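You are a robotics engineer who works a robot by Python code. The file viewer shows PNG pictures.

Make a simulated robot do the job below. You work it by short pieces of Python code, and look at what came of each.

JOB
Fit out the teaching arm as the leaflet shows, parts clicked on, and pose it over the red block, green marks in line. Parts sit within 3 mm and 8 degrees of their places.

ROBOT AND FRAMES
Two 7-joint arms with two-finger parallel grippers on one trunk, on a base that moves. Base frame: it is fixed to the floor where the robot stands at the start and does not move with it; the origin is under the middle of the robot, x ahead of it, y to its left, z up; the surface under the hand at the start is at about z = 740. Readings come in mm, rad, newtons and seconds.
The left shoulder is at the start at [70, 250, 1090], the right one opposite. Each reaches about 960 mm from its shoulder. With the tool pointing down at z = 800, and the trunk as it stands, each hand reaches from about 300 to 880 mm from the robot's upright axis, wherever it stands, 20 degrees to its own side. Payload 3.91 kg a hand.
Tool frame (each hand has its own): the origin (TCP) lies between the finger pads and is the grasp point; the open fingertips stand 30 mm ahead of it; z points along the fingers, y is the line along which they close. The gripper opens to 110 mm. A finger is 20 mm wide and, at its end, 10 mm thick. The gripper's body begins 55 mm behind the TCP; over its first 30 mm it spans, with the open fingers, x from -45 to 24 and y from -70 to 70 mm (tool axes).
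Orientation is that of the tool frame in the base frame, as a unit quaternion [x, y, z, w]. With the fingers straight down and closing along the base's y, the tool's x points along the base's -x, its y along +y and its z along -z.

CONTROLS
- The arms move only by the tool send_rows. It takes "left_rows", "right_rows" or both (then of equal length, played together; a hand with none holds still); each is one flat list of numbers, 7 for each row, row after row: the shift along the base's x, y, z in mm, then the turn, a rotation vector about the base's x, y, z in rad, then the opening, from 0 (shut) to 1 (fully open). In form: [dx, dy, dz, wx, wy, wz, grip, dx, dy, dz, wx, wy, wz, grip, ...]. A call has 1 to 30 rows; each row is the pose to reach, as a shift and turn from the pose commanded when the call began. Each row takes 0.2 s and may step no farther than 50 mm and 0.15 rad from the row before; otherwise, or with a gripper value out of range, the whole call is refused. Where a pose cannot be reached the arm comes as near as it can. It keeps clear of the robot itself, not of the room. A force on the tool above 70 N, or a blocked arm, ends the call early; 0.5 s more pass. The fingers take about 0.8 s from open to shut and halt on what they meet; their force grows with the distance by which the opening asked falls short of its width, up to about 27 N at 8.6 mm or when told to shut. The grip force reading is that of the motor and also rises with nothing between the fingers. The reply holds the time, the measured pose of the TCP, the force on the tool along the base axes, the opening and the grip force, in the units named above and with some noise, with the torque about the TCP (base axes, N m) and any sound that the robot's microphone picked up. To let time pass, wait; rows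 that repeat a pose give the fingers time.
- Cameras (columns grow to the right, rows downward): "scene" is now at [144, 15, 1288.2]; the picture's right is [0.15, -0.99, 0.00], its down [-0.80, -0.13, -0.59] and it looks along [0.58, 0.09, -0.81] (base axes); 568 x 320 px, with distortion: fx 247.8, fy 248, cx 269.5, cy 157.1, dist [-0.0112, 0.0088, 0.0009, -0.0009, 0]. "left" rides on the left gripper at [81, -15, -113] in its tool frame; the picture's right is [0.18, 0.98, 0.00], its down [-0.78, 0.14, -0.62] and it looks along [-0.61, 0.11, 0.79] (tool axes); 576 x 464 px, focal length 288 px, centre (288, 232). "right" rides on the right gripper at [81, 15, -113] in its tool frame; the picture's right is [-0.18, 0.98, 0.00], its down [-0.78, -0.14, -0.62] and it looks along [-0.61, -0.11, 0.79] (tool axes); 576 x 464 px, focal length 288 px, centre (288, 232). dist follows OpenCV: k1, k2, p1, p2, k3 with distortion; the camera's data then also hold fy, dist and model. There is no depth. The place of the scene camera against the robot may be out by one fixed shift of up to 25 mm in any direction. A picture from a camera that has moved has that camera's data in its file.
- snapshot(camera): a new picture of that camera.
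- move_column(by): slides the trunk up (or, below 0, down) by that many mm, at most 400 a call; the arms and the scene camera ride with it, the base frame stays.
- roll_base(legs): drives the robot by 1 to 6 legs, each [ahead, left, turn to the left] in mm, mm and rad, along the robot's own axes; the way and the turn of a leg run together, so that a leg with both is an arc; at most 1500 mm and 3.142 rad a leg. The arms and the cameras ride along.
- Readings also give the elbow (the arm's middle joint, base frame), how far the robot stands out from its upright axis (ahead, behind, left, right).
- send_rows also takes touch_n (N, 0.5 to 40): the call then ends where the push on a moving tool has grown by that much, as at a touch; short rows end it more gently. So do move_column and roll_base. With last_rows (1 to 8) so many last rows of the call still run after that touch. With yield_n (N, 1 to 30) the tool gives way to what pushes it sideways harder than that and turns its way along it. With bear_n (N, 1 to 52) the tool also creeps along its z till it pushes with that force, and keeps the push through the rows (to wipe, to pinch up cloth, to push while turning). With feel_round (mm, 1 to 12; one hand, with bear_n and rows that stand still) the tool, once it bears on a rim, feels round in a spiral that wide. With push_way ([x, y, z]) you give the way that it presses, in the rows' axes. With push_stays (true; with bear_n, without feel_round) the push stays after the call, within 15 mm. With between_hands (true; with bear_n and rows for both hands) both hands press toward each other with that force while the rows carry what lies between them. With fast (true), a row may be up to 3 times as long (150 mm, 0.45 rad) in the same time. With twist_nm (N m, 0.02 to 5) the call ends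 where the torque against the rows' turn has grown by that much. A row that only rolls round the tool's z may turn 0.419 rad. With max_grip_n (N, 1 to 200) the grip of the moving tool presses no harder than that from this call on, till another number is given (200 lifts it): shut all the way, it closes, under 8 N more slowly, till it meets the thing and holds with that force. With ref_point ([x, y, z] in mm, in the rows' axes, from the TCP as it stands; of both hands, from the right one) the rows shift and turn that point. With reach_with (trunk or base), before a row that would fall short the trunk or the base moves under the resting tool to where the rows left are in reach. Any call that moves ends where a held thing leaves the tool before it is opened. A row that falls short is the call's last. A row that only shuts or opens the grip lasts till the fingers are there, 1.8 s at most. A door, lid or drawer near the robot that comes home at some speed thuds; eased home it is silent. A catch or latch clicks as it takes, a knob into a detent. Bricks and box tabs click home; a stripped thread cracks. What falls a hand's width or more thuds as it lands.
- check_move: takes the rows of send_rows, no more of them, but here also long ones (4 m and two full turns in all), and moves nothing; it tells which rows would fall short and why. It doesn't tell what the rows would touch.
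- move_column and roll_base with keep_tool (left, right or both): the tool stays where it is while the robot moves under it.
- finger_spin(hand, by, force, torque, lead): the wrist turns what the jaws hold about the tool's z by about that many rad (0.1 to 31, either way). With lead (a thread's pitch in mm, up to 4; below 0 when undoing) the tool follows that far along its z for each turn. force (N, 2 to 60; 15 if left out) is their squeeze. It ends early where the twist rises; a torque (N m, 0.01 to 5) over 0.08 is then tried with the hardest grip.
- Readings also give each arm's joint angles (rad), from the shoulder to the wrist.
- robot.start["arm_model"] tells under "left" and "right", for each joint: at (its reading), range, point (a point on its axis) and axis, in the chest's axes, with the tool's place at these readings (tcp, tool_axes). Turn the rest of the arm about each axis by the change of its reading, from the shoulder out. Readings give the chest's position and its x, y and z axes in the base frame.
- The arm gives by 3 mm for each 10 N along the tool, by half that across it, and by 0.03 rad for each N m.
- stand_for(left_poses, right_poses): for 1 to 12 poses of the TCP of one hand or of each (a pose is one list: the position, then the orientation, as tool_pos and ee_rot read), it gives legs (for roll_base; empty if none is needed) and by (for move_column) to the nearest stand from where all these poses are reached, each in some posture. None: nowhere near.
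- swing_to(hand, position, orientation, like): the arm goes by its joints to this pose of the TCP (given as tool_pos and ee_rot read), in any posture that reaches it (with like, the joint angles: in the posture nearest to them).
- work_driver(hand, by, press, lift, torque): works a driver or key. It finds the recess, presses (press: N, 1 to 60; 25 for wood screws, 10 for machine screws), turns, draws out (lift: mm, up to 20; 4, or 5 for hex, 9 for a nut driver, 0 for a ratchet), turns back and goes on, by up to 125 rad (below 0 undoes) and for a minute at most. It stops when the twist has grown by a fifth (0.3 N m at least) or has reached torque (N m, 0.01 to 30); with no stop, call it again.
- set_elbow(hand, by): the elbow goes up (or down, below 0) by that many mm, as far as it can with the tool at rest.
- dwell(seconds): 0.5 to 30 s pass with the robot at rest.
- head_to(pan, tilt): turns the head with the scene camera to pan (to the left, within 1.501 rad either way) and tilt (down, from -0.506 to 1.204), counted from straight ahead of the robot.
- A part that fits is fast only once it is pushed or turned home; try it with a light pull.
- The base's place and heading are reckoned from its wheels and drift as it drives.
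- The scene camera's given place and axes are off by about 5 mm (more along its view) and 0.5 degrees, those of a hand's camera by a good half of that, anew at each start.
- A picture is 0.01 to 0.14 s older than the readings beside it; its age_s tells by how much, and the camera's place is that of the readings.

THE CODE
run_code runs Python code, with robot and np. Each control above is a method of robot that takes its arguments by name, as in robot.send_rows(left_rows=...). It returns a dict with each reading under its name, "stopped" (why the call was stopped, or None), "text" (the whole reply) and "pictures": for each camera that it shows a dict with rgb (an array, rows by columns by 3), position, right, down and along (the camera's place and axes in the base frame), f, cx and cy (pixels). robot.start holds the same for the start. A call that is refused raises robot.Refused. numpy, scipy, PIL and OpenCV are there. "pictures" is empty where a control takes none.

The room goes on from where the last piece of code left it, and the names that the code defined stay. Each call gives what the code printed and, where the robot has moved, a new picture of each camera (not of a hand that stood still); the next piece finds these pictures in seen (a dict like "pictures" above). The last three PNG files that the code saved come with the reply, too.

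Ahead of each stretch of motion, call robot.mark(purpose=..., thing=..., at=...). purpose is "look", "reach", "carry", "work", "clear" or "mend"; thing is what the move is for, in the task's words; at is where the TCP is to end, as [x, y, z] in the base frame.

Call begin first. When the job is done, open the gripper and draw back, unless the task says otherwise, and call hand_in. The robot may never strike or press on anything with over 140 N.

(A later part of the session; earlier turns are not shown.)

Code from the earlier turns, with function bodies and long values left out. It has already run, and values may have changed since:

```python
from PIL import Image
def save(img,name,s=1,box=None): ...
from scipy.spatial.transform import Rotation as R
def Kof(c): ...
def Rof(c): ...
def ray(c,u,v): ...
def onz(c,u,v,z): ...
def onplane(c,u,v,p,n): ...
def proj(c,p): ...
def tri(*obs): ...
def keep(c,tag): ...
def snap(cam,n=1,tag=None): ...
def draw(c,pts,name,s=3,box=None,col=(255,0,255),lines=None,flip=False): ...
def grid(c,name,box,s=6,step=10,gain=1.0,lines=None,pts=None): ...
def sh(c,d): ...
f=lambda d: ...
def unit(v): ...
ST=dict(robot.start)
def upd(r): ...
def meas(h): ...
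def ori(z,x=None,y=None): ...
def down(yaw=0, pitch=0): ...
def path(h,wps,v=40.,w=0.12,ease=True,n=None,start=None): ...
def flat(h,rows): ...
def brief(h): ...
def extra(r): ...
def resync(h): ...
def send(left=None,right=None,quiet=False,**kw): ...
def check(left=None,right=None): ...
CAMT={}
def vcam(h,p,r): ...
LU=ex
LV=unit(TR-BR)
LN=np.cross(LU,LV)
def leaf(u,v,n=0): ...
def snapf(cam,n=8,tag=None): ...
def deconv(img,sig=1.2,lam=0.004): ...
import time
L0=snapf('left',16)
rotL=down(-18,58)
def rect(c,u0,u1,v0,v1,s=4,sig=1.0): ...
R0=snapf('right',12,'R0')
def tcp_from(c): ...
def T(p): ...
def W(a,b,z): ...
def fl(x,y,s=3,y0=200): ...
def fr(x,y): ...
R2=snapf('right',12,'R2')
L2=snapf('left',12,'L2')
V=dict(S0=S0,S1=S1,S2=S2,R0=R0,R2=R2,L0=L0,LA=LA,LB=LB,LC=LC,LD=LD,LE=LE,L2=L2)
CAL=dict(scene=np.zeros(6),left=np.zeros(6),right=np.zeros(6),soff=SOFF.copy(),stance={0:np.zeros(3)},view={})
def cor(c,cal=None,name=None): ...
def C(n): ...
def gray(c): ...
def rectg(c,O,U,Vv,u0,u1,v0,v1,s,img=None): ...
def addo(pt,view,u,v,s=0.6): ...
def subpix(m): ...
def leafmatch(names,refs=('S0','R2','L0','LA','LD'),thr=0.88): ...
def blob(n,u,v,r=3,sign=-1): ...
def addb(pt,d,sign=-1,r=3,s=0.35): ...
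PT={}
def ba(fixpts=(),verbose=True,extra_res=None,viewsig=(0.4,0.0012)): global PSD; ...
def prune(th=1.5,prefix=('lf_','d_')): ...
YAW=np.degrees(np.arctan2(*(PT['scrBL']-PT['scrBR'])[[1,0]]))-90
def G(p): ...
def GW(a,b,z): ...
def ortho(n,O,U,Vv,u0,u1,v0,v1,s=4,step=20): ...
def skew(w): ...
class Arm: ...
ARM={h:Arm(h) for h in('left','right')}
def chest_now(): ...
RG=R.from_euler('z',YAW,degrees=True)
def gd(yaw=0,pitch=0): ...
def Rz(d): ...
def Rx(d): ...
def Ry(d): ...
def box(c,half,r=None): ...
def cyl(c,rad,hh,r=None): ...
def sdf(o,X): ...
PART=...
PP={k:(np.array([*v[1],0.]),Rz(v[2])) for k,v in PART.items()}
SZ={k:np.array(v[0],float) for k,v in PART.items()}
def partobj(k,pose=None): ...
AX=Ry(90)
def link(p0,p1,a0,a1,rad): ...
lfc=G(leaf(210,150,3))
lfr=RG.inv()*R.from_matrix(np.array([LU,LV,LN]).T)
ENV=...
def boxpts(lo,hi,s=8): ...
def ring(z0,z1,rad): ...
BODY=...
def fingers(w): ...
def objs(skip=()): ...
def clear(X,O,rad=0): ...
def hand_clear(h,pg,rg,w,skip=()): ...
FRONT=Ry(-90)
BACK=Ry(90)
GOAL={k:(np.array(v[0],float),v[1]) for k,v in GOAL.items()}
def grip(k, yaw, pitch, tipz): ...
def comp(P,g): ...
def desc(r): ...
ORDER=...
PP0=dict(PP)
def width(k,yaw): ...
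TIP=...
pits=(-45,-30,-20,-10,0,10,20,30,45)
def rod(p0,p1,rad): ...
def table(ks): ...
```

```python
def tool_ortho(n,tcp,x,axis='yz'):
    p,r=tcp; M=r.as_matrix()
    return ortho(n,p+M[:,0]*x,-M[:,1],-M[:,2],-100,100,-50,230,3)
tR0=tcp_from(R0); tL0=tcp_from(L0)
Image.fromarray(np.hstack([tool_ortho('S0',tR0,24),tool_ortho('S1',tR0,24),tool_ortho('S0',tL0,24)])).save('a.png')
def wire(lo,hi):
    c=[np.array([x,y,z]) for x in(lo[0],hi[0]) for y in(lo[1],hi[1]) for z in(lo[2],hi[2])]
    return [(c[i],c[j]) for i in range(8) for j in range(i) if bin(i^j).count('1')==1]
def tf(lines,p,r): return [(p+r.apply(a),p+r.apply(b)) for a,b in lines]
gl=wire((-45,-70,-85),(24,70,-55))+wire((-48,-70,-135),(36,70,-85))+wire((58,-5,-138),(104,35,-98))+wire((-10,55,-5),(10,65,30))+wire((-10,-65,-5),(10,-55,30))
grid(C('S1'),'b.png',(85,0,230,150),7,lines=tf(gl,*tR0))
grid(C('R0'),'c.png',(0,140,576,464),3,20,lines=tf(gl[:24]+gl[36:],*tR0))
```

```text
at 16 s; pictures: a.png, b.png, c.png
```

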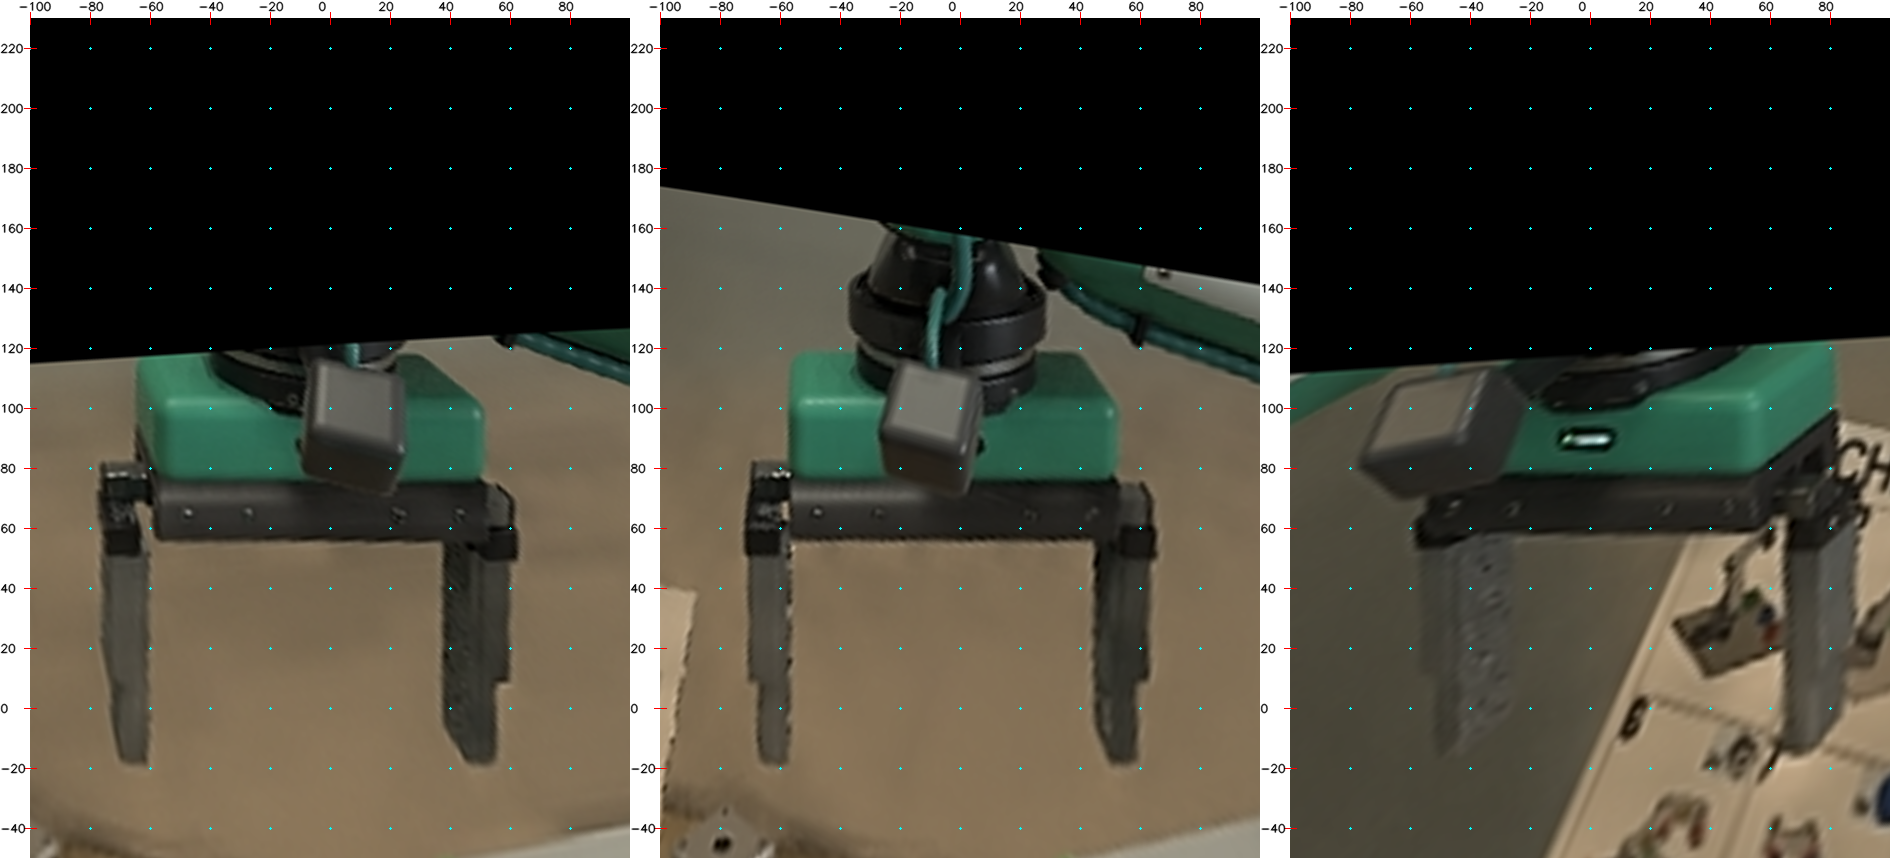

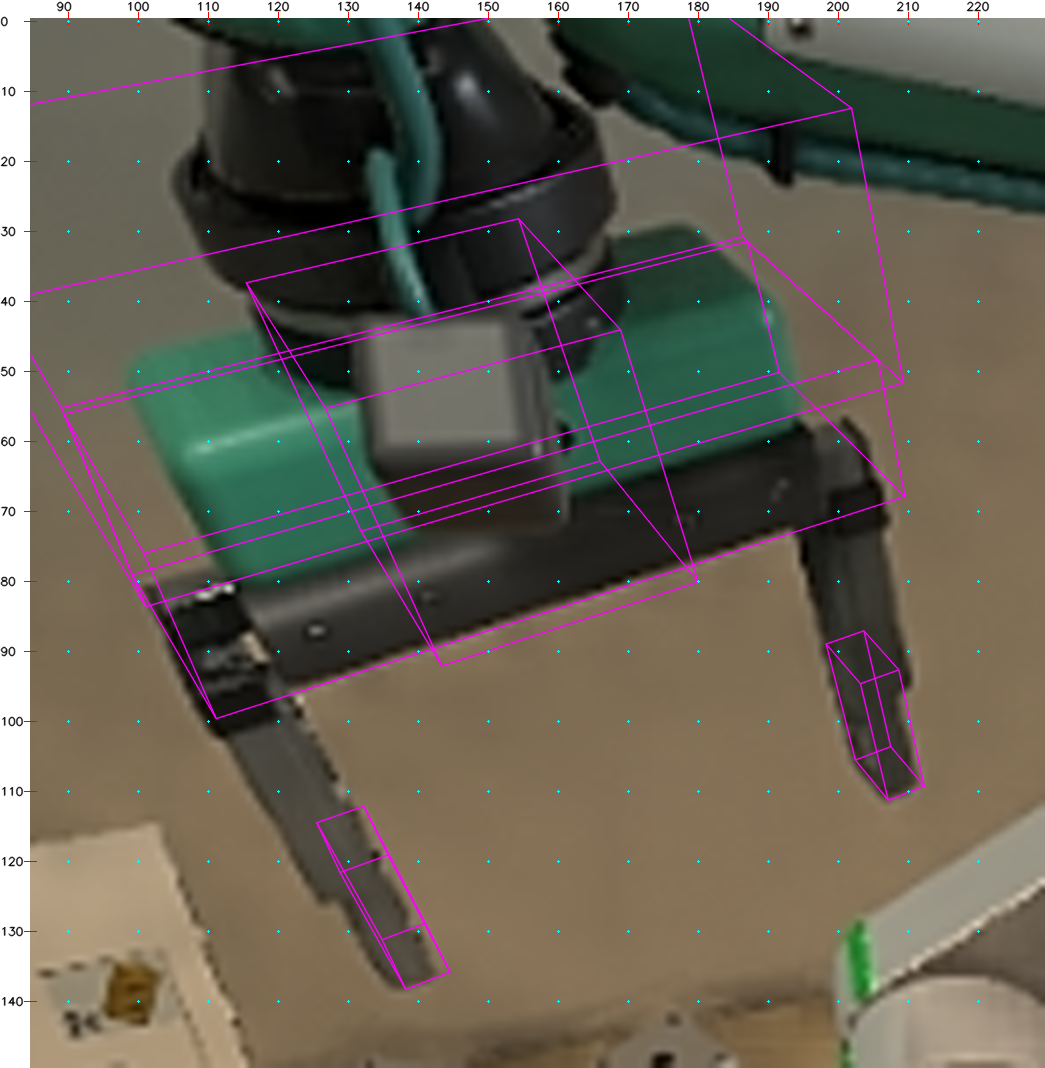

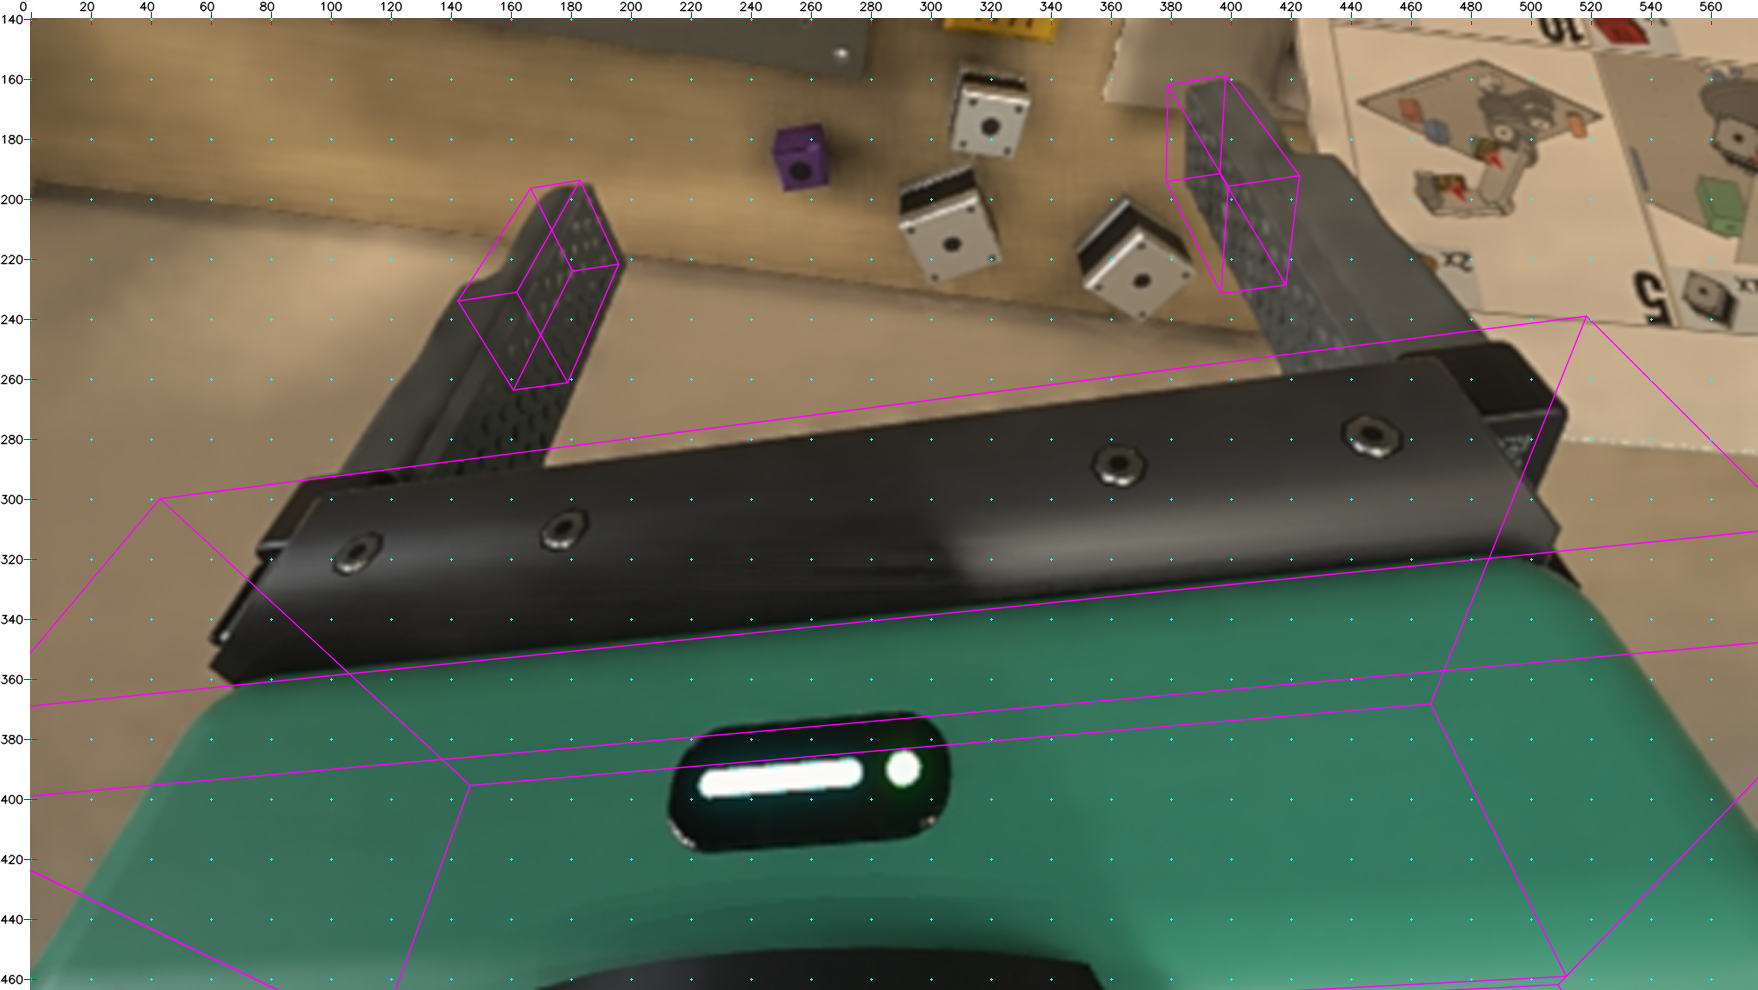

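```python
def sharp(c): return dict(c,rgb=deconv(c['flt'],1.0,.003)) if c['cam']=='left' else c
def panel(c,boxes,s=12,step=5,gain=1.3,**kw):
    ims=[]
    for b in boxes:
        grid(sharp(c),'/tmp/t.png',b,s,step,gain,**kw); ims.append(np.array(Image.open('/tmp/t.png')))
    H=max(i.shape[0] for i in ims)
    return np.hstack([np.pad(i,((0,H-i.shape[0]),(0,0),(0,0))) for i in ims])
Image.fromarray(panel(R2,[(150,185,215,250),(370,150,435,215)])).save('a.png')
Image.fromarray(panel(L2,[(150,150,215,215),(370,185,435,250)])).save('b.png')
```

```text
at 16 s; pictures: a.png, t.png, b.png
```

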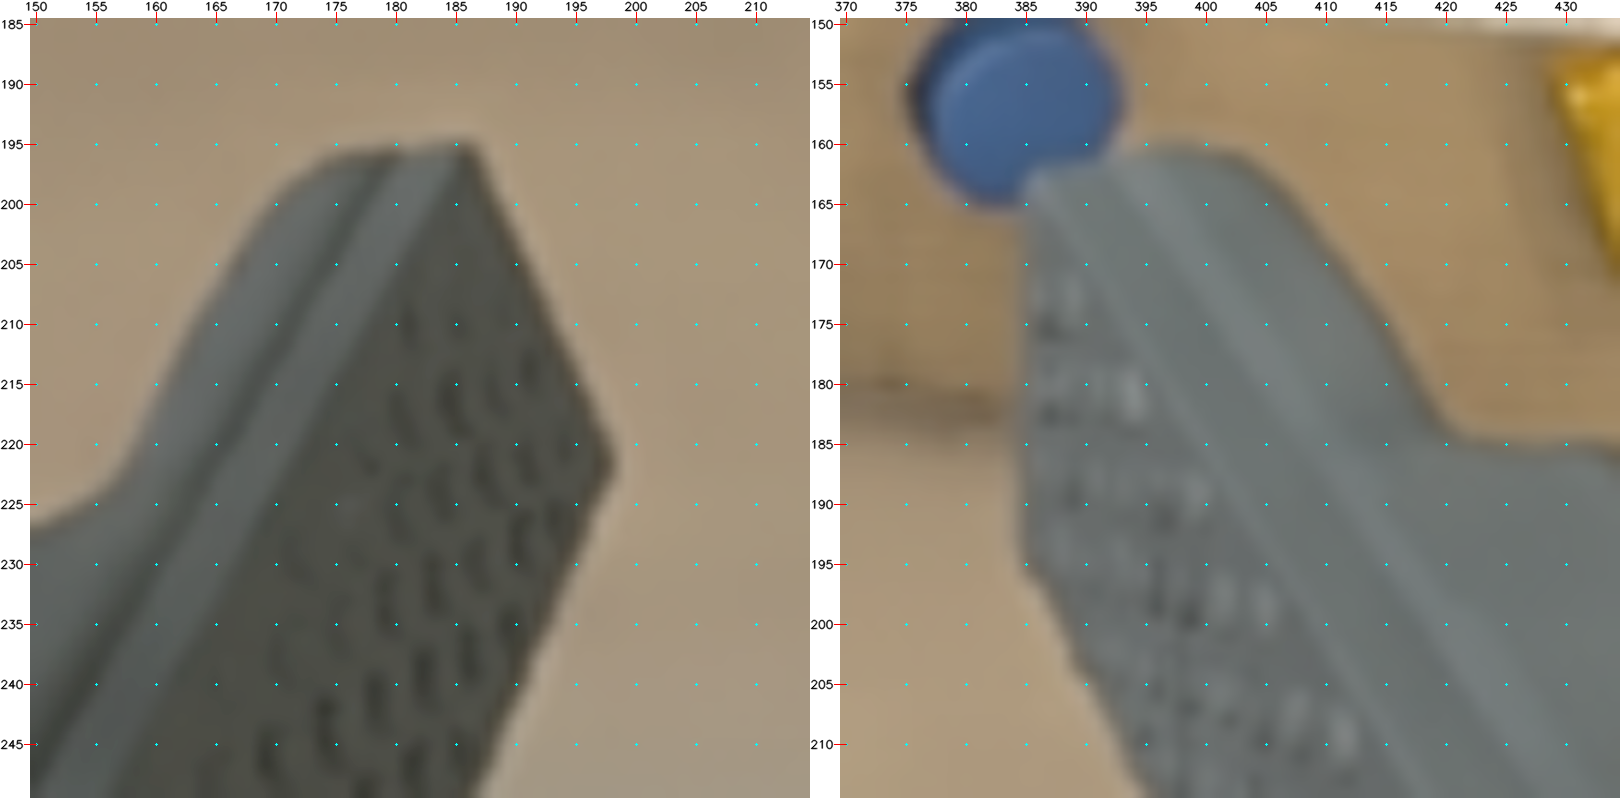

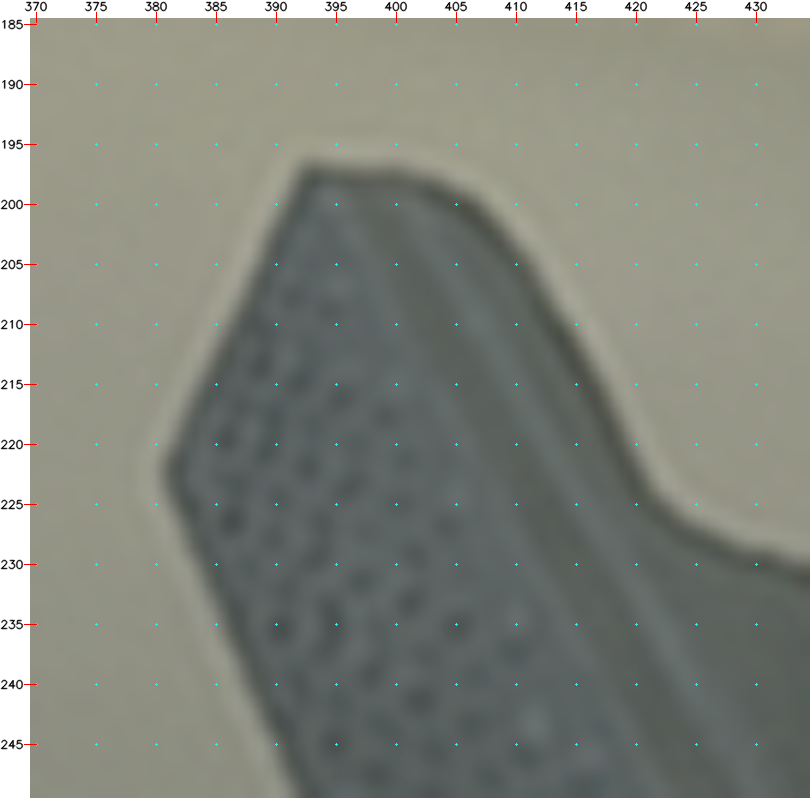

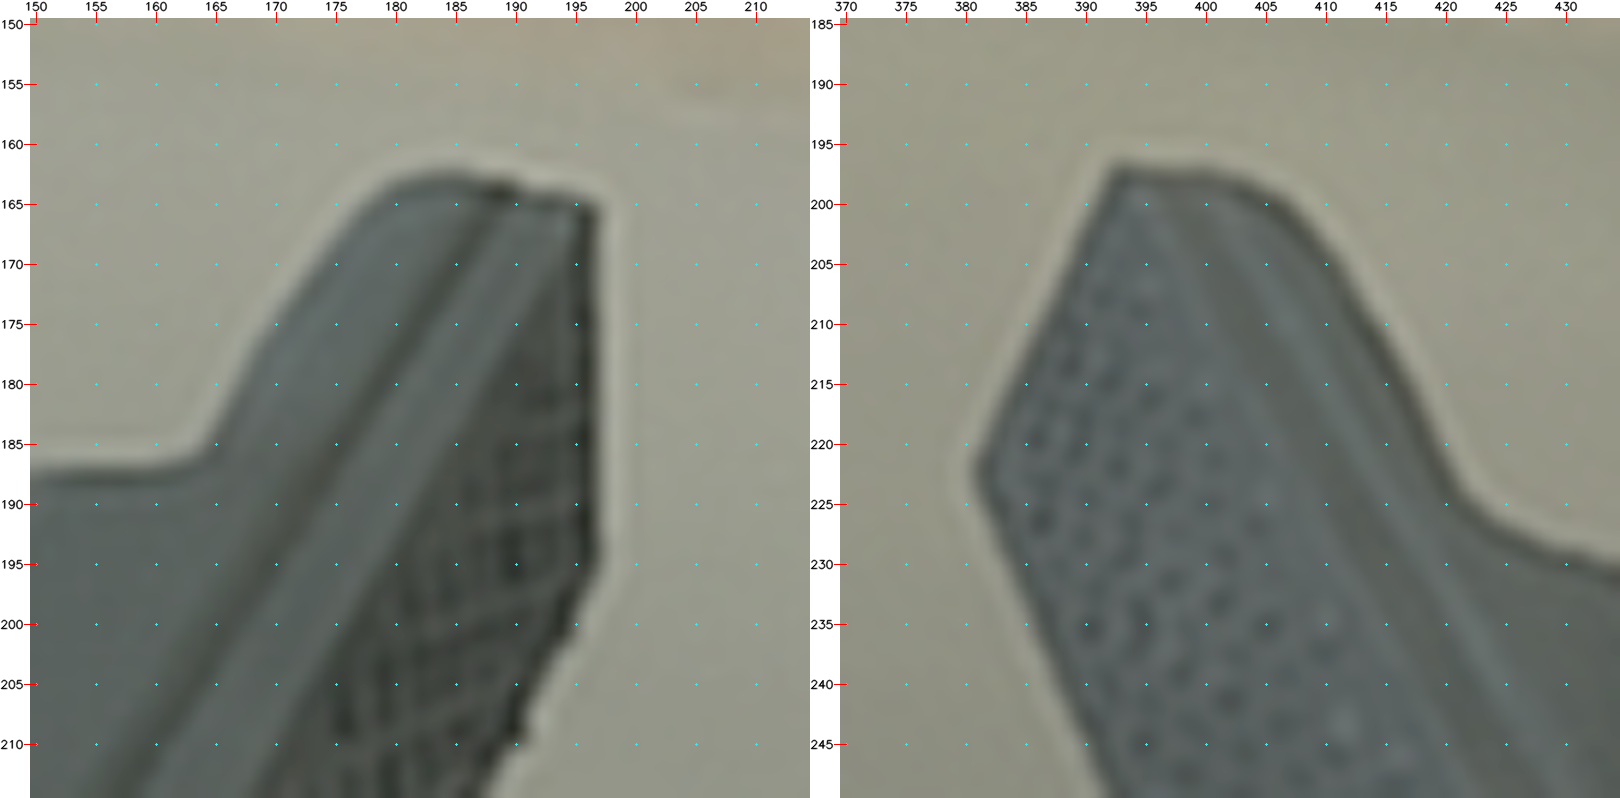

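```python
print(tcp_from(R0)[0],tcp_from(L0)[0],R0['position'],robot.start['pictures']['right']['position'],L0['position'],robot.start['pictures']['left']['position'])
FING={'right':[((10,-54.9,30),(186.3,194.7)),((-10,-54.9,30),(198.5,221.8)),((10,54.9,30),(384.9,162.2)),((-10,54.9,30),(384.3,194.7))],
      'left':[((10,-55,30),(197.2,164.5)),((-10,-55,30),(197.3,195.3)),((10,55,30),(391.8,196.2)),((-10,55,30),(380.4,222.3))]}
CAMT={'left':(np.array([80.6,-15,-113.2]),CAMT['left'][1]),'right':(np.array([80.6,15,-113.2]),CAMT['right'][1])}
def toolcam(h,cal=None):
    c=vcam(h,np.zeros(3),R.identity()); c['cam']=h; return cor(c,cal)
def fres(cal):
    return np.concatenate([(proj(toolcam(h,cal),p)-q)/0.8 for h in FING for p,q in FING[h]])
print(fres(CAL)*.8)
ba(extra_res=fres); print(fres(CAL)*.8)
BODY={h:np.vstack([boxpts((-45,-56,-107),(26,56,-55)),ring(-165,-107,38),ring(-225,-165,48),boxpts((64,s*15-17,-142),(103,s*15+17,-102)),boxpts((30,s*8-10,-160),(85,s*8+10,-120),10)]) for h,s in(('left',-1),('right',1))}
def fingers(w): 
    return np.vstack([boxpts((-10,w/2,0),(10,w/2+10,30),5)*[1,s,1] for s in(1,-1)]+[boxpts((-10,w/2,-55),(10,w/2+14,0),6)*[1,s,1] for s in(1,-1)]+[boxpts((-12,w/2,-85),(12,w/2+15,-50),8)*[1,s,1] for s in(1,-1)])
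ENV['leaflet']=ENV['leaflet'][:2]+[box([97,464,100],[4,128,106],Rz(2.9)*Ry(-14))]
table(['box','motorB','motorA','cover1','cover2','small1','cap3','adapter'])
```

```text
[-0.621  1.368 -0.083]
R2 178 rms 0.13 [ 0.115 -0.206 -0.135] [ 0.713 -0.444  0.192]
S0 194 rms 0.15 [ 0.037 -0.077  0.074] [ 0.408  0.101 -0.178]
S1 95 rms 0.23 [ 0.004 -0.069 -0.079] [-0.292 -0.483  0.144]
S2 186 rms 0.15 [0.036 0.146 0.006] [-0.23   0.334  0.049]
[-0.108 -0.514  0.491  0.613 -0.524 -0.085 -0.86   0.032  1.153 -0.446  1.492  0.428 -0.271 -1.14  -1.496  0.241]
== box        (-45, -30, -20, -10, 0, 10, 20, 30, 45)
pick   -90     .       .       .       .       .       .       .       .       .    [0.3 1.  0. ]
pick     0   19smal  35leaf  17leaf   2leaf    .       .       .       .       .    [-1.   0.3  0. ]
pick    90     .       .       .       .      4leaf   5uppe    .       .       .    [-0.3 -1.   0. ]
pick   180     .       .       .       .       .       .      1leaf  16leaf   5moto [ 1.  -0.3  0. ]
fit    -90     .       .     11base  21base  22uppe  22uppe  31uppe  41beac  21beac [-0.  1.  0.]
fit      0     .       .       .       .     30uppe  45base  58base  56fing  51fing [-1.  0.  0.]
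fit     90    3beac  24beac  38beac  30uppe  22uppe  22uppe  19base   9base    .    [-0. -1.  0.]
fit    180   48plat  50uppe  26uppe   4uppe    .       .       .       .       .    [ 1. -0.  0.]
== motorB        (-45, -30, -20, -10, 0, 10, 20, 30, 45)
pick   -90     .       .       .       .       .      2wall  10wall  17wall    .    [-0.5  0.8  0. ]
pick     0     .       .       .       .       .     10wall  22wall  20beac    .    [-0.8 -0.5  0. ]
pick    90     .     20leaf  10wall    .       .       .       .       .       .    [ 0.5 -0.8  0. ]
pick   180   13smal  32smal  18wall    .       .       .       .       .       .    [0.8 0.5 0. ]
fit    -90     .       .       .       .       .       .     12uppe  16leaf    .    [-0.  1.  0.]
fit      0     .       .       .       .       .       .       .       .       .    [-1.  0.  0.]
fit     90    7uppe    .       .       .       .       .       .       .       .    [-0. -1.  0.]
fit    180     .       .       .       .       .       .       .       .      7base [ 1. -0.  0.]
== motorA        (-45, -30, -20, -10, 0, 10, 20, 30, 45)
pick   -90   20smal  14wall   9wall   3wall    .       .       .       .       .    [0.4 0.9 0. ]
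pick     0     .       .       .       .       .      6wall    .       .       .    [-0.9  0.4  0. ]
pick    90     .       .       .       .       .       .      1wall   7wall  16wall [-0.4 -0.9  0. ]
pick   180     .       .       .       .       .       .       .       .       .    [ 0.9 -0.4  0. ]
fit    -90   70uppe  67plat  59tabl  44plat  30plat  19plat   6plat    .       .    [-0.   0.9 -0.5]
fit      0   46uppe  62box   52box   41plat  19plat   0plat    .       .       .    [-0.  -0.5 -0.9]
fit     90     .      2box   17box   28plat  38plat  45plat  51plat  59plat  69plat [-0.  -0.9  0.5]
fit    180     .       .      8plat  24plat  32box   36box   44box   53box   38uppe [0.  0.5 0.9]
== cover1        (-45, -30, -20, -10, 0, 10, 20, 30, 45)
pick   -90     .      5beac  10leaf   1leaf   8leaf    .       .       .       .    [-0.  1.  0.]
pick     0     .     19wall  36smal  22leaf  11leaf   9leaf    .       .       .    [-1.  0.  0.]
pick    90     .       .       .       .     11leaf  32leaf  19fore  13fore   3beac [-0. -1.  0.]
pick   180     .       .       .       .     11leaf  23leaf  32wall  13wall    .    [ 1. -0.  0.]
fit    -90     .     17moto  28moto  38moto  46moto  57moto  69moto  69uppe  52uppe [-0.   0.5  0.9]
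fit      0   35wris  44moto  44moto  44moto  46moto  44moto  41fing  27fing  34fing [-0.   0.9 -0.5]
fit     90   39uppe  60uppe  71uppe  63moto  52moto  43moto  35moto  20plat    .    [ 0.  -0.5 -0.9]
fit    180   30box   42box   43moto  44moto  46moto  44moto  44moto  44moto  36wris [ 0.  -0.9  0.5]
== cover2        (-45, -30, -20, -10, 0, 10, 20, 30, 45)
pick   -90     .       .      3leaf  15leaf   5wall    .       .       .       .    [0.7 0.7 0. ]
pick     0     .       .       .       .     11wall   3leaf    .       .       .    [-0.7  0.7  0. ]
pick    90     .       .       .       .     12wall   8leaf    .       .       .    [-0.7 -0.7  0. ]
pick   180     .       .      6leaf   6wall    .       .       .       .       .    [ 0.7 -0.7  0. ]
fit    -90     .     19wris  30wris  40wris  48wris  40cove  32cove  23cove   6cove [-0.   0.9 -0.5]
fit      0   36wris  42wris  45wris  46wris  47cove  39cove  32cove  23cove    .    [-0.  -0.5 -0.9]
fit     90    1cove  14cove  25cove  35cove  43cove  44wris  37wris  28wris  11wris [-0.  -0.9  0.5]
fit    180     .     14cove  25cove  35cove  43cove  46wris  45wris  42wris  36wris [0.  0.5 0.9]
== small1        (-45, -30, -20, -10, 0, 10, 20, 30, 45)
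pick   -90     .     13beac  27beac  41beac  26leaf   5leaf   6leaf   6leaf    .    [-0.  1.  0.]
pick     0     .       .      2wall  41wall  27leaf   9leaf   7leaf   6leaf  10leaf [-1.  0.  0.]
pick    90   10leaf  15leaf   7leaf   7leaf  26leaf  56leaf  45beac  32beac  12beac [-0. -1.  0.]
pick   180   10leaf   6leaf   7leaf   9leaf  26leaf   1wall    .       .       .    [ 1. -0.  0.]
fit    -90   41wris  62wris  74cove  75cove  77cove  75cove  73cove  71cove  65cove [-0.   0.9 -0.5]
fit      0   71uppe  81uppe  86uppe  88cove  79cove  73cove  58moto  33moto    .    [-0.  -0.5 -0.9]
fit     90   65cove  71cove  73cove  75cove  77cove  75cove  74cove  64wris  25wris [-0.  -0.9  0.5]
fit    180   27cove  48cove  59cove  69cove  77cove  86cove  86uppe  81uppe  72uppe [0.  0.5 0.9]
== cap3        (-45, -30, -20, -10, 0, 10, 20, 30, 45)
pick  -135     .       .      8leaf  13wall    .       .       .       .       .    [0.7 0.7 0. ]
pick   -90   15wall  15wall  15wall  15wall  15wall  15wall  15wall  15wall  15wall [-0.  1.  0.]
pick   -45     .       .       .       .       .      4leaf    .       .       .    [-0.7  0.7  0. ]
pick     0     .       .       .       .     10leaf    .       .       .       .    [-1.  0.  0.]
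pick    45     .       .       .       .       .     10wall  18leaf   4leaf    .    [-0.7 -0.7  0. ]
pick    90   15wall  15wall  15wall  15wall  15wall  15wall  15wall  15wall  15wall [-0. -1.  0.]
pick   135     .       .     10leaf    .       .       .       .       .       .    [ 0.7 -0.7  0. ]
pick   180     .       .      3leaf    .       .       .       .       .       .    [ 1. -0.  0.]
fit   -135   31wall   3wall    .       .       .       .       .      3wall  26cap1 [ 0.   0.7 -0.7]
fit    -90   31wall   3wall    .       .       .       .       .      3wall  31wall [0. 1. 0.]
fit    -45   31wall   3wall    .       .       .       .       .      3wall  31wall [-0.   0.7  0.7]
fit      0   31wall   3wall    .       .       .       .       .      3wall  31wall [-0.  0.  1.]
fit     45   29cap1   3wall    .       .       .       .       .      3wall  31wall [-0.  -0.7  0.7]
fit     90   25cap1   3wall    .       .       .       .       .      3wall  31wall [ 0. -1.  0.]
fit    135   31wall   3wall    .       .       .       .       .      3wall  31wall [ 0.  -0.7 -0.7]
fit    180   31wall   3wall    .       .       .       .       .      3wall  17cap2 [ 0. -0. -1.]
== adapter        (-45, -30, -20, -10, 0, 10, 20, 30, 45)
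pick   -90     .       .       .       .      8wall  23wall  20leaf   0leaf    .    [-1.   0.2  0. ]
pick     0     .       .       .       .      0wall   4wall   8wall  12wall  18wall [-0.2 -1.   0. ]
pick    90     .      0leaf   6wall    .       .       .       .       .       .    [ 1.  -0.2  0. ]
pick   180   21wall  16wall  12wall   8wall   5wall    .       .       .       .    [0.2 1.  0. ]
fit    -90   77wris  81wris  84wris  86wris  88wris  86wris  84wris  81wris  77wris [0.9 0.4 0. ]
fit      0   77wris  81wris  84wris  86wris  88wris  86wris  84wris  81wris  77wris [-0.4  0.9  0. ]
fit     90   72purp  81wris  84wris  86wris  88wris  86wris  84wris  81wris  77wris [-0.9 -0.4  0. ]
fit    180   77wris  81wris  84wris  86wris  88wris  86wris  84wris  81wris  77wris [ 0.4 -0.9  0. ]
at 16 s; pictures: none, as the robot has not moved
```

```python
ch0=(np.array([4.8,1.3,1089.6]),np.array([[1.0,0.0,-0.0038],[0.0,1.0,-0.0008],[0.0038,0.0008,1.0]]).T)
hist=[([(leaf(125,240,66),rotL)],[0.909,1.307,-0.836,2.274,0.873,-0.92,0.756]),([(leaf(300,240,62),rotL)],[1.025,0.815,-0.983,2.442,0.543,-1.471,1.038]),([(leaf(300,150,60),rotL)],[0.787,0.913,-1.065,2.513,0.278,-1.347,1.093]),([(leaf(135,92,60),rotL)],[0.585,1.443,-1.005,2.358,0.276,-0.656,1.155]),([(leaf(150,290,85),down(-17,35)),((625,235,1092),down(-16,15)),((694,205,1090.),down(-16,0))],[1.824,0.515,-1.475,1.234,1.707,-1.848,0.466])]
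def simrows(h,rows,q,chest,start,sub=3,**kw):
    out=[];p0,r0=start[:2]
    for p,r,g in rows:
        for t in np.arange(1,sub+1)/sub:
            q,e=ARM[h].ik(p0+(p-p0)*t,R.from_rotvec((r*r0.inv()).as_rotvec()*t)*r0,q,chest,**kw)
        out.append((q,e));p0,r0=p,r
    return out
q=np.array(robot.start['left_joint angles']); st=(np.array([524.3,325,997.3]),down(),1)
for wps,qt in hist:
    rows=path('left',wps,start=st); o=simrows('left',rows,q,ch0,st)
    print(o[-1][0]-qt,ARM['left'].fk(o[-1][0],ch0)[2][3]-ARM['left'].fk(qt,ch0)[2][3]); q=np.array(qt); st=rows[-1]
```

```text
[-0.043 -0.01   0.03  -0.011 -0.009  0.006 -0.014] [ 0.016 -1.047 -6.09 ]
[-0.024  0.006  0.009 -0.016 -0.008  0.025 -0.017] [-4.835  1.785 -4.936]
[ 0.011  0.001 -0.019 -0.012 -0.003  0.013  0.006] [1.506 0.132 1.875]
[ 0.007 -0.011 -0.016 -0.012 -0.007  0.002 -0.001] [ 2.614 -0.778 -3.477]
[-0.178 -0.039  0.309 -0.009 -0.226 -0.159 -0.003] [ 16.239 -12.602 -56.173]
at 16 s; pictures: none, as the robot has not moved
```

```python
def chestG(a,b,hd,z): return (np.array([a,b,z-740.])+Rz(hd).apply([5,0,0]),Rz(hd).as_matrix())
def armspheres(Ps):
    t=np.linspace(0,1,9)[:,None]
    return np.vstack([Ps[1]+(Ps[3]-Ps[1])*t,Ps[3]+(Ps[5]-Ps[3])*t]),np.r_[np.full(9,62),np.linspace(58,46,9)]
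def selfclear(X,rad,chest):
    q=(X-chest[0])@chest[1]
    col=np.hypot(q[:,0],q[:,1])-125; col=np.where(q[:,2]>60,np.hypot(np.maximum(col,0),q[:,2]-60),col)
    head=np.linalg.norm(q-[60,0,220],axis=1)-130
    return float((np.minimum(col,head)-rad).min())
def postures(h,p,r,chest,n=10):
    A=ARM[h]; out=[]; s=1 if h=='left' else -1
    rng=np.random.default_rng(0)
    for q3 in np.linspace(-2.45,-0.3,n):
        for q5,q6 in((1.2*s,-1.2*s),(-1.2*s,1.2*s)):
            q=np.array([1.2,0.8,q3,1.5,q5,q6,0])
            lim=A.lim.copy(); A.lim[2]=[q3-1e-4,q3+1e-4]; A.lim[6]=[-9,9]
            q,e=A.ik(p,r,q,chest,it=25); A.lim[:]=lim
            q[6]=(q[6]+np.pi)%(2*np.pi)-np.pi
            if e<2e-3 and (q5>0)==(s>0) and q[5]*s<0.3: out.append(q)
            break
    return out
def score(h,q,chest,O):
    x,M,Ps,As=ARM[h].fk(q,chest); X,rad=armspheres(Ps); c=clear(X,O,rad)
    jm=np.minimum(q-ARM[h].lim[:,0],ARM[h].lim[:,1]-q); jm[3]=min(q[3]-0.35,jm[3]); 
    sc=min(selfclear(X[4:],rad[4:],chest),selfclear(x+BODY[h][::7]@M.T,0,chest))
    return min(c[0],sc,jm[:6].min()*200),c,round(sc),round(jm[:6].min(),2)
TP={}
def addtp(k,py,pp,fy):
    TP['p_'+k]=comp(PP0[k],grip(k,py,pp,TIP[k])); TP['f_'+k]=comp(GOAL[k],grip(k,fy,pp,TIP[k]))
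addtp('box',90,5,90);addtp('motorB',0,26,-90);addtp('motorA',-90,-40,0);addtp('cover1',90,10,90);addtp('cover2',90,5,90)
addtp('small1',90,10,90);addtp('small2',-90,10,0);addtp('cap2',0,45,0);addtp('cap1',0,45,0);addtp('cap3',-90,45,0);addtp('adapter',-90,12,90);addtp('white',90,10,90)
TP['f_cap2b']=comp(GOAL['cap2'],grip('cap2',-90,45,2));TP['f_cap3b']=comp(GOAL['cap3'],grip('cap3',-45,45,2))
OA={k:ENV[k] for k in('table','wall','leaflet','upper','fore','wrist','base')}
def evalstance(a,b,hd,z,keys=None,n=8):
    ch=chestG(a,b,hd,z); res={}
    for k in keys or TP:
        ss=[(score('left',q,ch,OA)[0],q[2]) for q in postures('left',*TP[k],ch,n)]
        res[k]=max(ss) if ss else (-99,0)
    return res
t=time.time()
print(' '*24+' '.join('%5s'%(k[0]+k[2:4]+k[-2:]) for k in TP))
for stn in((-439,63,18.8,1340),(-400,150,0,1340),(-380,200,-15,1340),(-380,250,-30,1340),(-380,200,-15,1450),(-420,250,-40,1340)):
    r_=evalstance(*stn); print('%-24s'%str(stn)+' '.join('%5d'%v[0] for v in r_.values()))
print(time.time()-t)
```

```text
pboox fboox pmorB fmorB pmorA fmorA pcor1 fcor1 pcor2 fcor2 psml1 fsml1 psml2 fsml2 pcap2 fcap2 pcap1 fcap1 pcap3 fcap3 pader fader pwhte fwhte fca2b fca3b
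(-439, 63, 18.8, 1340)     32    31    24    39     4    39    28    16   -26    39    17     6   142    10    57   -99   116    22   -99   -99   -99    18   158    20   -99    26
(-400, 150, 0, 1340)       32    31    22    39   -15    19    13    -5    10    -1     9   -35    86     6   -30    32    44    44   -30    37    -2    35    99    38   -20    44
(-380, 200, -15, 1340)     32    31    19    39     9    29    15   -18    23    13    19   -19    68   -12   -80    42    -6    44    -1    44    13    51    79    55   -44    44
(-380, 250, -30, 1340)     32    31    23    39    23    39     7   -14    33    21    23   -21    62   -19   -88    42   -40    44     5    44    23    77    73    77   -41    44
(-380, 200, -15, 1450)     32    31    20    39    -1    29    22   -28    24    10    19   -27   135   -26   -80    36    -6    44    -6    44    22    55   145    57   -99    44
(-420, 250, -40, 1340)     32    31    23    39    23    69     9     2    34    25    23   -11    68    19   -50    42   -13    44     1    44    26    84    83    84   -42    44
7.659040927886963
at 16 s; pictures: none, as the robot has not moved
```

```python
pits=(-45,-35,-25,-12,0,12,25,35,45)
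CAND={}
PP.update(PP0)
for k in ORDER:
    rd=k.startswith(('cap','beacon'))
    for nm,P_,ex_ in(('p',PP0[k],14),('f',GOAL[k],8)):
        for yaw in (range(-135,181,45) if rd else(-90,0,90,180)):
            for pit in pits:
                pose=comp(P_,grip(k,yaw,pit,TIP[k])); a=hand_clear('left',*pose,width(k,yaw)+ex_,(k,))
                if a[0][0]>(3 if k=='box' else 7) and a[1][0]>0.5: CAND[k,nm,yaw,pit]=(pose,a[0][0])
    PP[k]=GOAL[k]
PP.update(PP0)
def sq(k): return k.startswith(('cap','beacon','motor','small','purple'))
def best_for(stn,ks=ORDER,n=6,h='left'):
    ch=chestG(*stn); out={}
    for k in ks:
        sc={}
        pl={key[3] for key in CAND if key[0]==k and key[1]=='p'}&{key[3] for key in CAND if key[0]==k and key[1]=='f'}
        for key,(pose,c) in CAND.items():
            if key[0]==k and key[3] in pl:
                ss=[score(h,q,ch,OA)[0] for q in postures(h,*pose,ch,n)]
                sc[key]=min(max(ss) if ss else -99,c*2)
        opts=[(min(v,v2),v+v2,kp[3],kp[2],kf[2]) for kp,v in sc.items() if kp[1]=='p' for kf,v2 in sc.items() if kf[1]=='f' and kf[3]==kp[3] and (sq(k) or (kp[2]-kf[2])%180==0)]
        out[k]=sorted(opts,reverse=True)
    return out
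t=time.time(); RES={}
for stn in((-420,250,-40,1340),(-430,280,-45,1280),(-400,240,-25,1340),(-460,300,-55,1300)):
    RES[stn]=best_for(stn); print(stn,' '.join('%s %d'%(k,v[0][0]) for k,v in RES[stn].items() if v))
print(time.time()-t)
```

```text
(-420, 250, -40, 1340) box 23 beacon 59 motorB 23 motorA 23 cover1 30 cover2 22 small1 32 small2 54 cap2 42 cap1 44 cap3 25 purple 42 adapter 28 white 91
(-430, 280, -45, 1280) box 23 beacon 49 motorB 23 motorA 23 cover1 33 cover2 17 small1 39 small2 48 cap2 42 cap1 44 cap3 25 purple 35 adapter 33 white 84
(-400, 240, -25, 1340) box 11 beacon 53 motorB 22 motorA 23 cover1 23 cover2 19 small1 23 small2 48 cap2 42 cap1 44 cap3 25 purple 39 adapter 24 white 92
(-460, 300, -55, 1300) box 23 beacon 54 motorB 23 motorA 23 cover1 31 cover2 24 small1 40 small2 73 cap2 42 cap1 44 cap3 25 purple 41 adapter 34 white 81
91.5909993648529
at 16 s; pictures: none, as the robot has not moved
```

```python
STN=(-445,280,-48,1330)
RES[STN]=best_for(STN,n=8)
for k,v in RES[STN].items(): print(k,[(round(a),p,y1,y2) for a,b,p,y1,y2 in v[:9]])
print([G(onz(C('S0'),*uv,0)).round(0) for uv in((190,243),(77,222),(83,141))])
```

```text
box [(23, -45, 0, 180), (17, 35, 180, 0), (17, -35, 0, 180), (12, 45, 180, 0), (9, 0, 90, -90), (9, 0, 90, 90), (1, -25, 0, 180), (1, 25, 180, 0), (-8, -12, 0, 180)]
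beacon [(61, 25, 0, 135), (61, -25, 180, -45), (57, 25, -45, 135), (57, -25, 135, -45), (50, -12, 180, -45), (50, 12, 0, 135), (50, -12, 135, -45), (50, 12, -45, 135), (49, -35, 135, -45)]
motorB [(23, 25, 0, -90), (22, 25, -90, -90), (15, 35, 0, -90), (11, 35, -90, -90)]
motorA [(23, -25, -90, 0), (23, -35, -90, 0), (21, 35, 90, 180), (20, -45, -90, 0), (20, 45, 90, 180), (20, -25, -90, 90), (12, -45, -90, -90), (12, 45, 90, 90), (2, 35, 90, 90)]
cover1 [(32, 25, 180, 0), (32, -25, 0, 180), (25, 35, 90, -90), (23, 25, 90, -90), (23, -25, -90, 90), (16, 12, 90, -90), (16, 12, 90, 90), (14, 35, 90, 90), (8, 12, 180, 0)]
cover2 [(24, 0, 90, -90), (24, 0, 90, 90), (23, 0, 0, 0), (23, 0, 0, 180), (21, -12, -90, 90), (19, -12, 180, 0), (19, -12, 180, 180), (2, -12, -90, -90)]
small1 [(46, 35, 90, -90), (46, 35, 90, 180), (42, -12, 0, 0), (42, -12, 0, 90), (38, 25, 90, 180), (38, 25, 90, -90), (37, -25, -90, 0), (37, -25, -90, 90), (32, -12, 0, 180)]
small2 [(71, 35, -90, -90), (62, -25, 90, 180), (62, 25, -90, 0), (62, -35, 180, 90), (62, 35, 0, -90), (61, -35, 180, 180), (60, 35, -90, 0), (60, 35, 0, 0), (60, 25, 0, 0)]
cap2 [(42, -45, 90, 180), (40, -45, 135, 180), (38, 45, -45, 0), (37, 45, -45, 45), (37, -45, 90, -135), (37, -45, 135, -135), (32, -45, 90, 135), (32, -45, 135, 135), (32, 45, -45, -45)]
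cap1 [(44, 45, -45, 45), (44, 45, -45, 0), (44, 45, -45, -45), (44, -45, 135, 180), (44, -45, 135, 135), (44, -45, 135, -135), (30, 45, -90, 45), (30, 45, -90, 0), (30, 45, -90, -45)]
cap3 [(25, -45, 90, 180), (25, -45, 90, 135), (25, -45, -90, 180), (25, -45, -90, 135), (25, -45, 90, 45), (25, -45, -90, 45), (25, -45, 90, 90), (25, -45, -90, 90), (25, 45, 90, 0)]
purple [(48, 12, 0, 180), (48, 12, 0, 90), (42, 0, 0, 90), (42, 0, -90, 90), (42, 0, 0, 180), (42, 0, -90, 180), (42, 0, 0, 0), (42, 0, -90, 0), (42, 0, 0, -90)]
adapter [(31, -35, 180, 0), (31, -35, 180, 180), (31, 12, -90, 90), (31, 12, -90, -90), (29, -25, 180, 0), (29, -25, 180, 180), (28, 35, 0, 180), (28, 35, 0, 0), (25, -45, 180, 0)]
white [(85, 25, 0, 180), (85, -25, 180, 0), (85, 12, 0, 180), (85, -12, 180, 0), (85, 0, -90, 90), (85, 0, -90, -90), (85, 0, 0, 180), (85, 0, 0, 0), (85, 0, 180, 180)]
[array([-162.,  663., -740.]), array([-355., 1267., -740.]), array([  40., 1716., -740.])]
at 16 s; pictures: none, as the robot has not moved
```

```python
resync('left');resync('right')
rows=path('left',[((440,240,1210),down(15,0))]); rows+=[rows[-1]]
check(left=rows)
robot.mark(purpose='reach',thing='orange beacon (step up to the teaching arm)',at=[440.,240.,1210.])
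r=send(left=rows)
c=r['pictures'].get('left')
if c is not None:
    p,rr=meas('left'); print('cam in tool',rr.inv().apply(c['position']-p))
tgt=GW(-445,280,0); hd=np.radians(YAW-48); print(tgt,hd)
# one arc: way and turn run together, so give the way in the robot's own axes at mid-turn
x0,y0,h0=ST['robot x, y, heading']; d=tgt[:2]-[x0,y0]; dh=hd-h0
way=Rz(-np.degrees(h0+dh/2)).apply([*d,0])[:2]*(dh/2)/np.sin(dh/2); print(way,dh)
r=robot.roll_base(legs=[[float(way[0]),float(way[1]),float(dh)]]); upd(r); print(r['text'])
```

```text
every row is in reach
  >> left joints allow a turn about the tool's z of: [4.363, -1.396]
left pos [ 439.7  239.8 1209.7] dcmd [-0.3 -0.2 -0.3] drot [ 0.    -0.002  0.005] F [0.3, 0.1, 0.1] T [0.01, 0.04, 0.01] grip 110.0 0.1 
   q [1.682, 1.019, -1.508, 2.248, 1.712, -1.656, 1.501] elb [295.0, 580.7, 1367.3]
[ 63.848 207.5   740.   ] -1.1655203947956538
[-65.066 219.417] -1.1635203947956538
time_s: 21.3
left_tool_pos: [460.6, -90.9, 1210.7]
left_ee_rot: [0.42, 0.908, 0.001, 0.0]
left_wrist_force: [-0.3, 0.0, -0.6]
left_torque: [0.02, 0.02, 0.01]
left_grip_width: 110.0
left_grip_force: 0.1
left_joint angles: [1.684, 1.018, -1.508, 2.244, 1.714, -1.658, 1.501]
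left_elbow: [707.7, 184.3, 1365.7]
right_tool_pos: [177.6, -279.0, 1282.4]
right_ee_rot: [0.536, 0.844, 0.002, -0.001]
right_wrist_force: [-0.4, -0.5, -0.1]
right_torque: [-0.03, 0.0, -0.02]
right_grip_width: 109.8
right_grip_force: 0.1
right_joint angles: [1.581, 0.546, -1.211, 1.958, -1.419, 1.902, -1.702]
right_elbow: [-166.1, -361.8, 1351.2]
trunk travel left (down, up): [-775.0, 165.0]
robot x, y, heading: [60.4, 203.7, -1.131]
stands out: [536.0, 290.0, 650.0, 518.0]
chest position: [60.2, 201.6, 1338.8]
chest axes: [[0.4251, -0.9052, -0.0035], [0.9052, 0.4251, -0.0007], [0.0021, -0.0028, 1.0]]
head pan, tilt: [-0.6, 0.85]
at 21 s; pictures: scene, right, left
```

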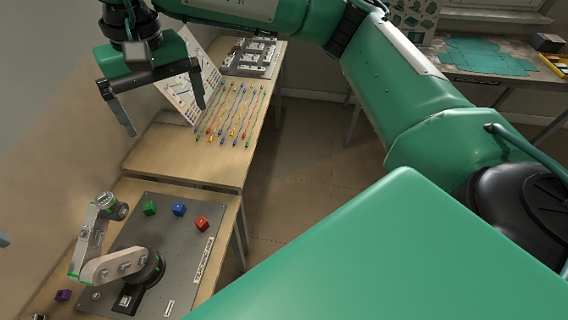

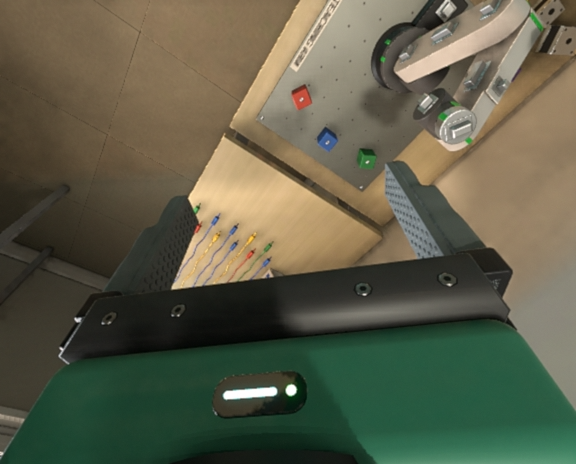

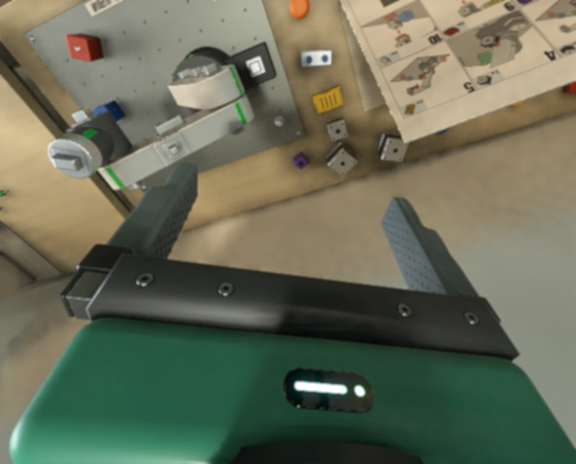

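```python
robot.mark(purpose='look',thing='teaching arm and parts',at=[460.6,-90.9,1210.7])
r=robot.head_to(pan=0.36,tilt=1.02); upd(r); print(r['robot x, y, heading'],r['left_tool_pos'],r['right_tool_pos'])
resync('left');resync('right')
CAL['stance'][1]=np.zeros(3); STANCE=1
def shot(cam,name,n=10):
    c=snapf(cam,n,name); c['stance']=STANCE; c['heading']=ST['robot x, y, heading'][2]; V[name]=c; return c
shot('scene','S3',16);shot('right','R3');shot('left','L3')
for h,n in(('left','L3'),('right','R3')):
    p,rr=meas(h); print(h,rr.inv().apply(V[n]['position']-p),(tcp_from(V[n])[1]*rr.inv()).as_rotvec())
named=lambda:[p for p in PT if not p.startswith('lf_')]
grid(C('S3'),'a.png',(100,40,460,300),5,pts=[PT[p] for p in named()])
grid(C('R3'),'b.png',(250,0,576,200),5.5,pts=[PT[p] for p in named()])
grid(sharp(C('L3')),'c.png',(20,0,420,200),4.5,pts=[PT[p] for p in named()])
```

```text
[60.3, 203.7, -1.131] [460.8, -90.9, 1210.6] [177.9, -279.2, 1282.3]
left [  80.773  -13.652 -112.9  ] [ 0. -0. -0.]
right [  78.977   14.303 -113.766] [-0.003 -0.002 -0.001]
at 23 s; pictures: scene, a.png, b.png, c.png
```

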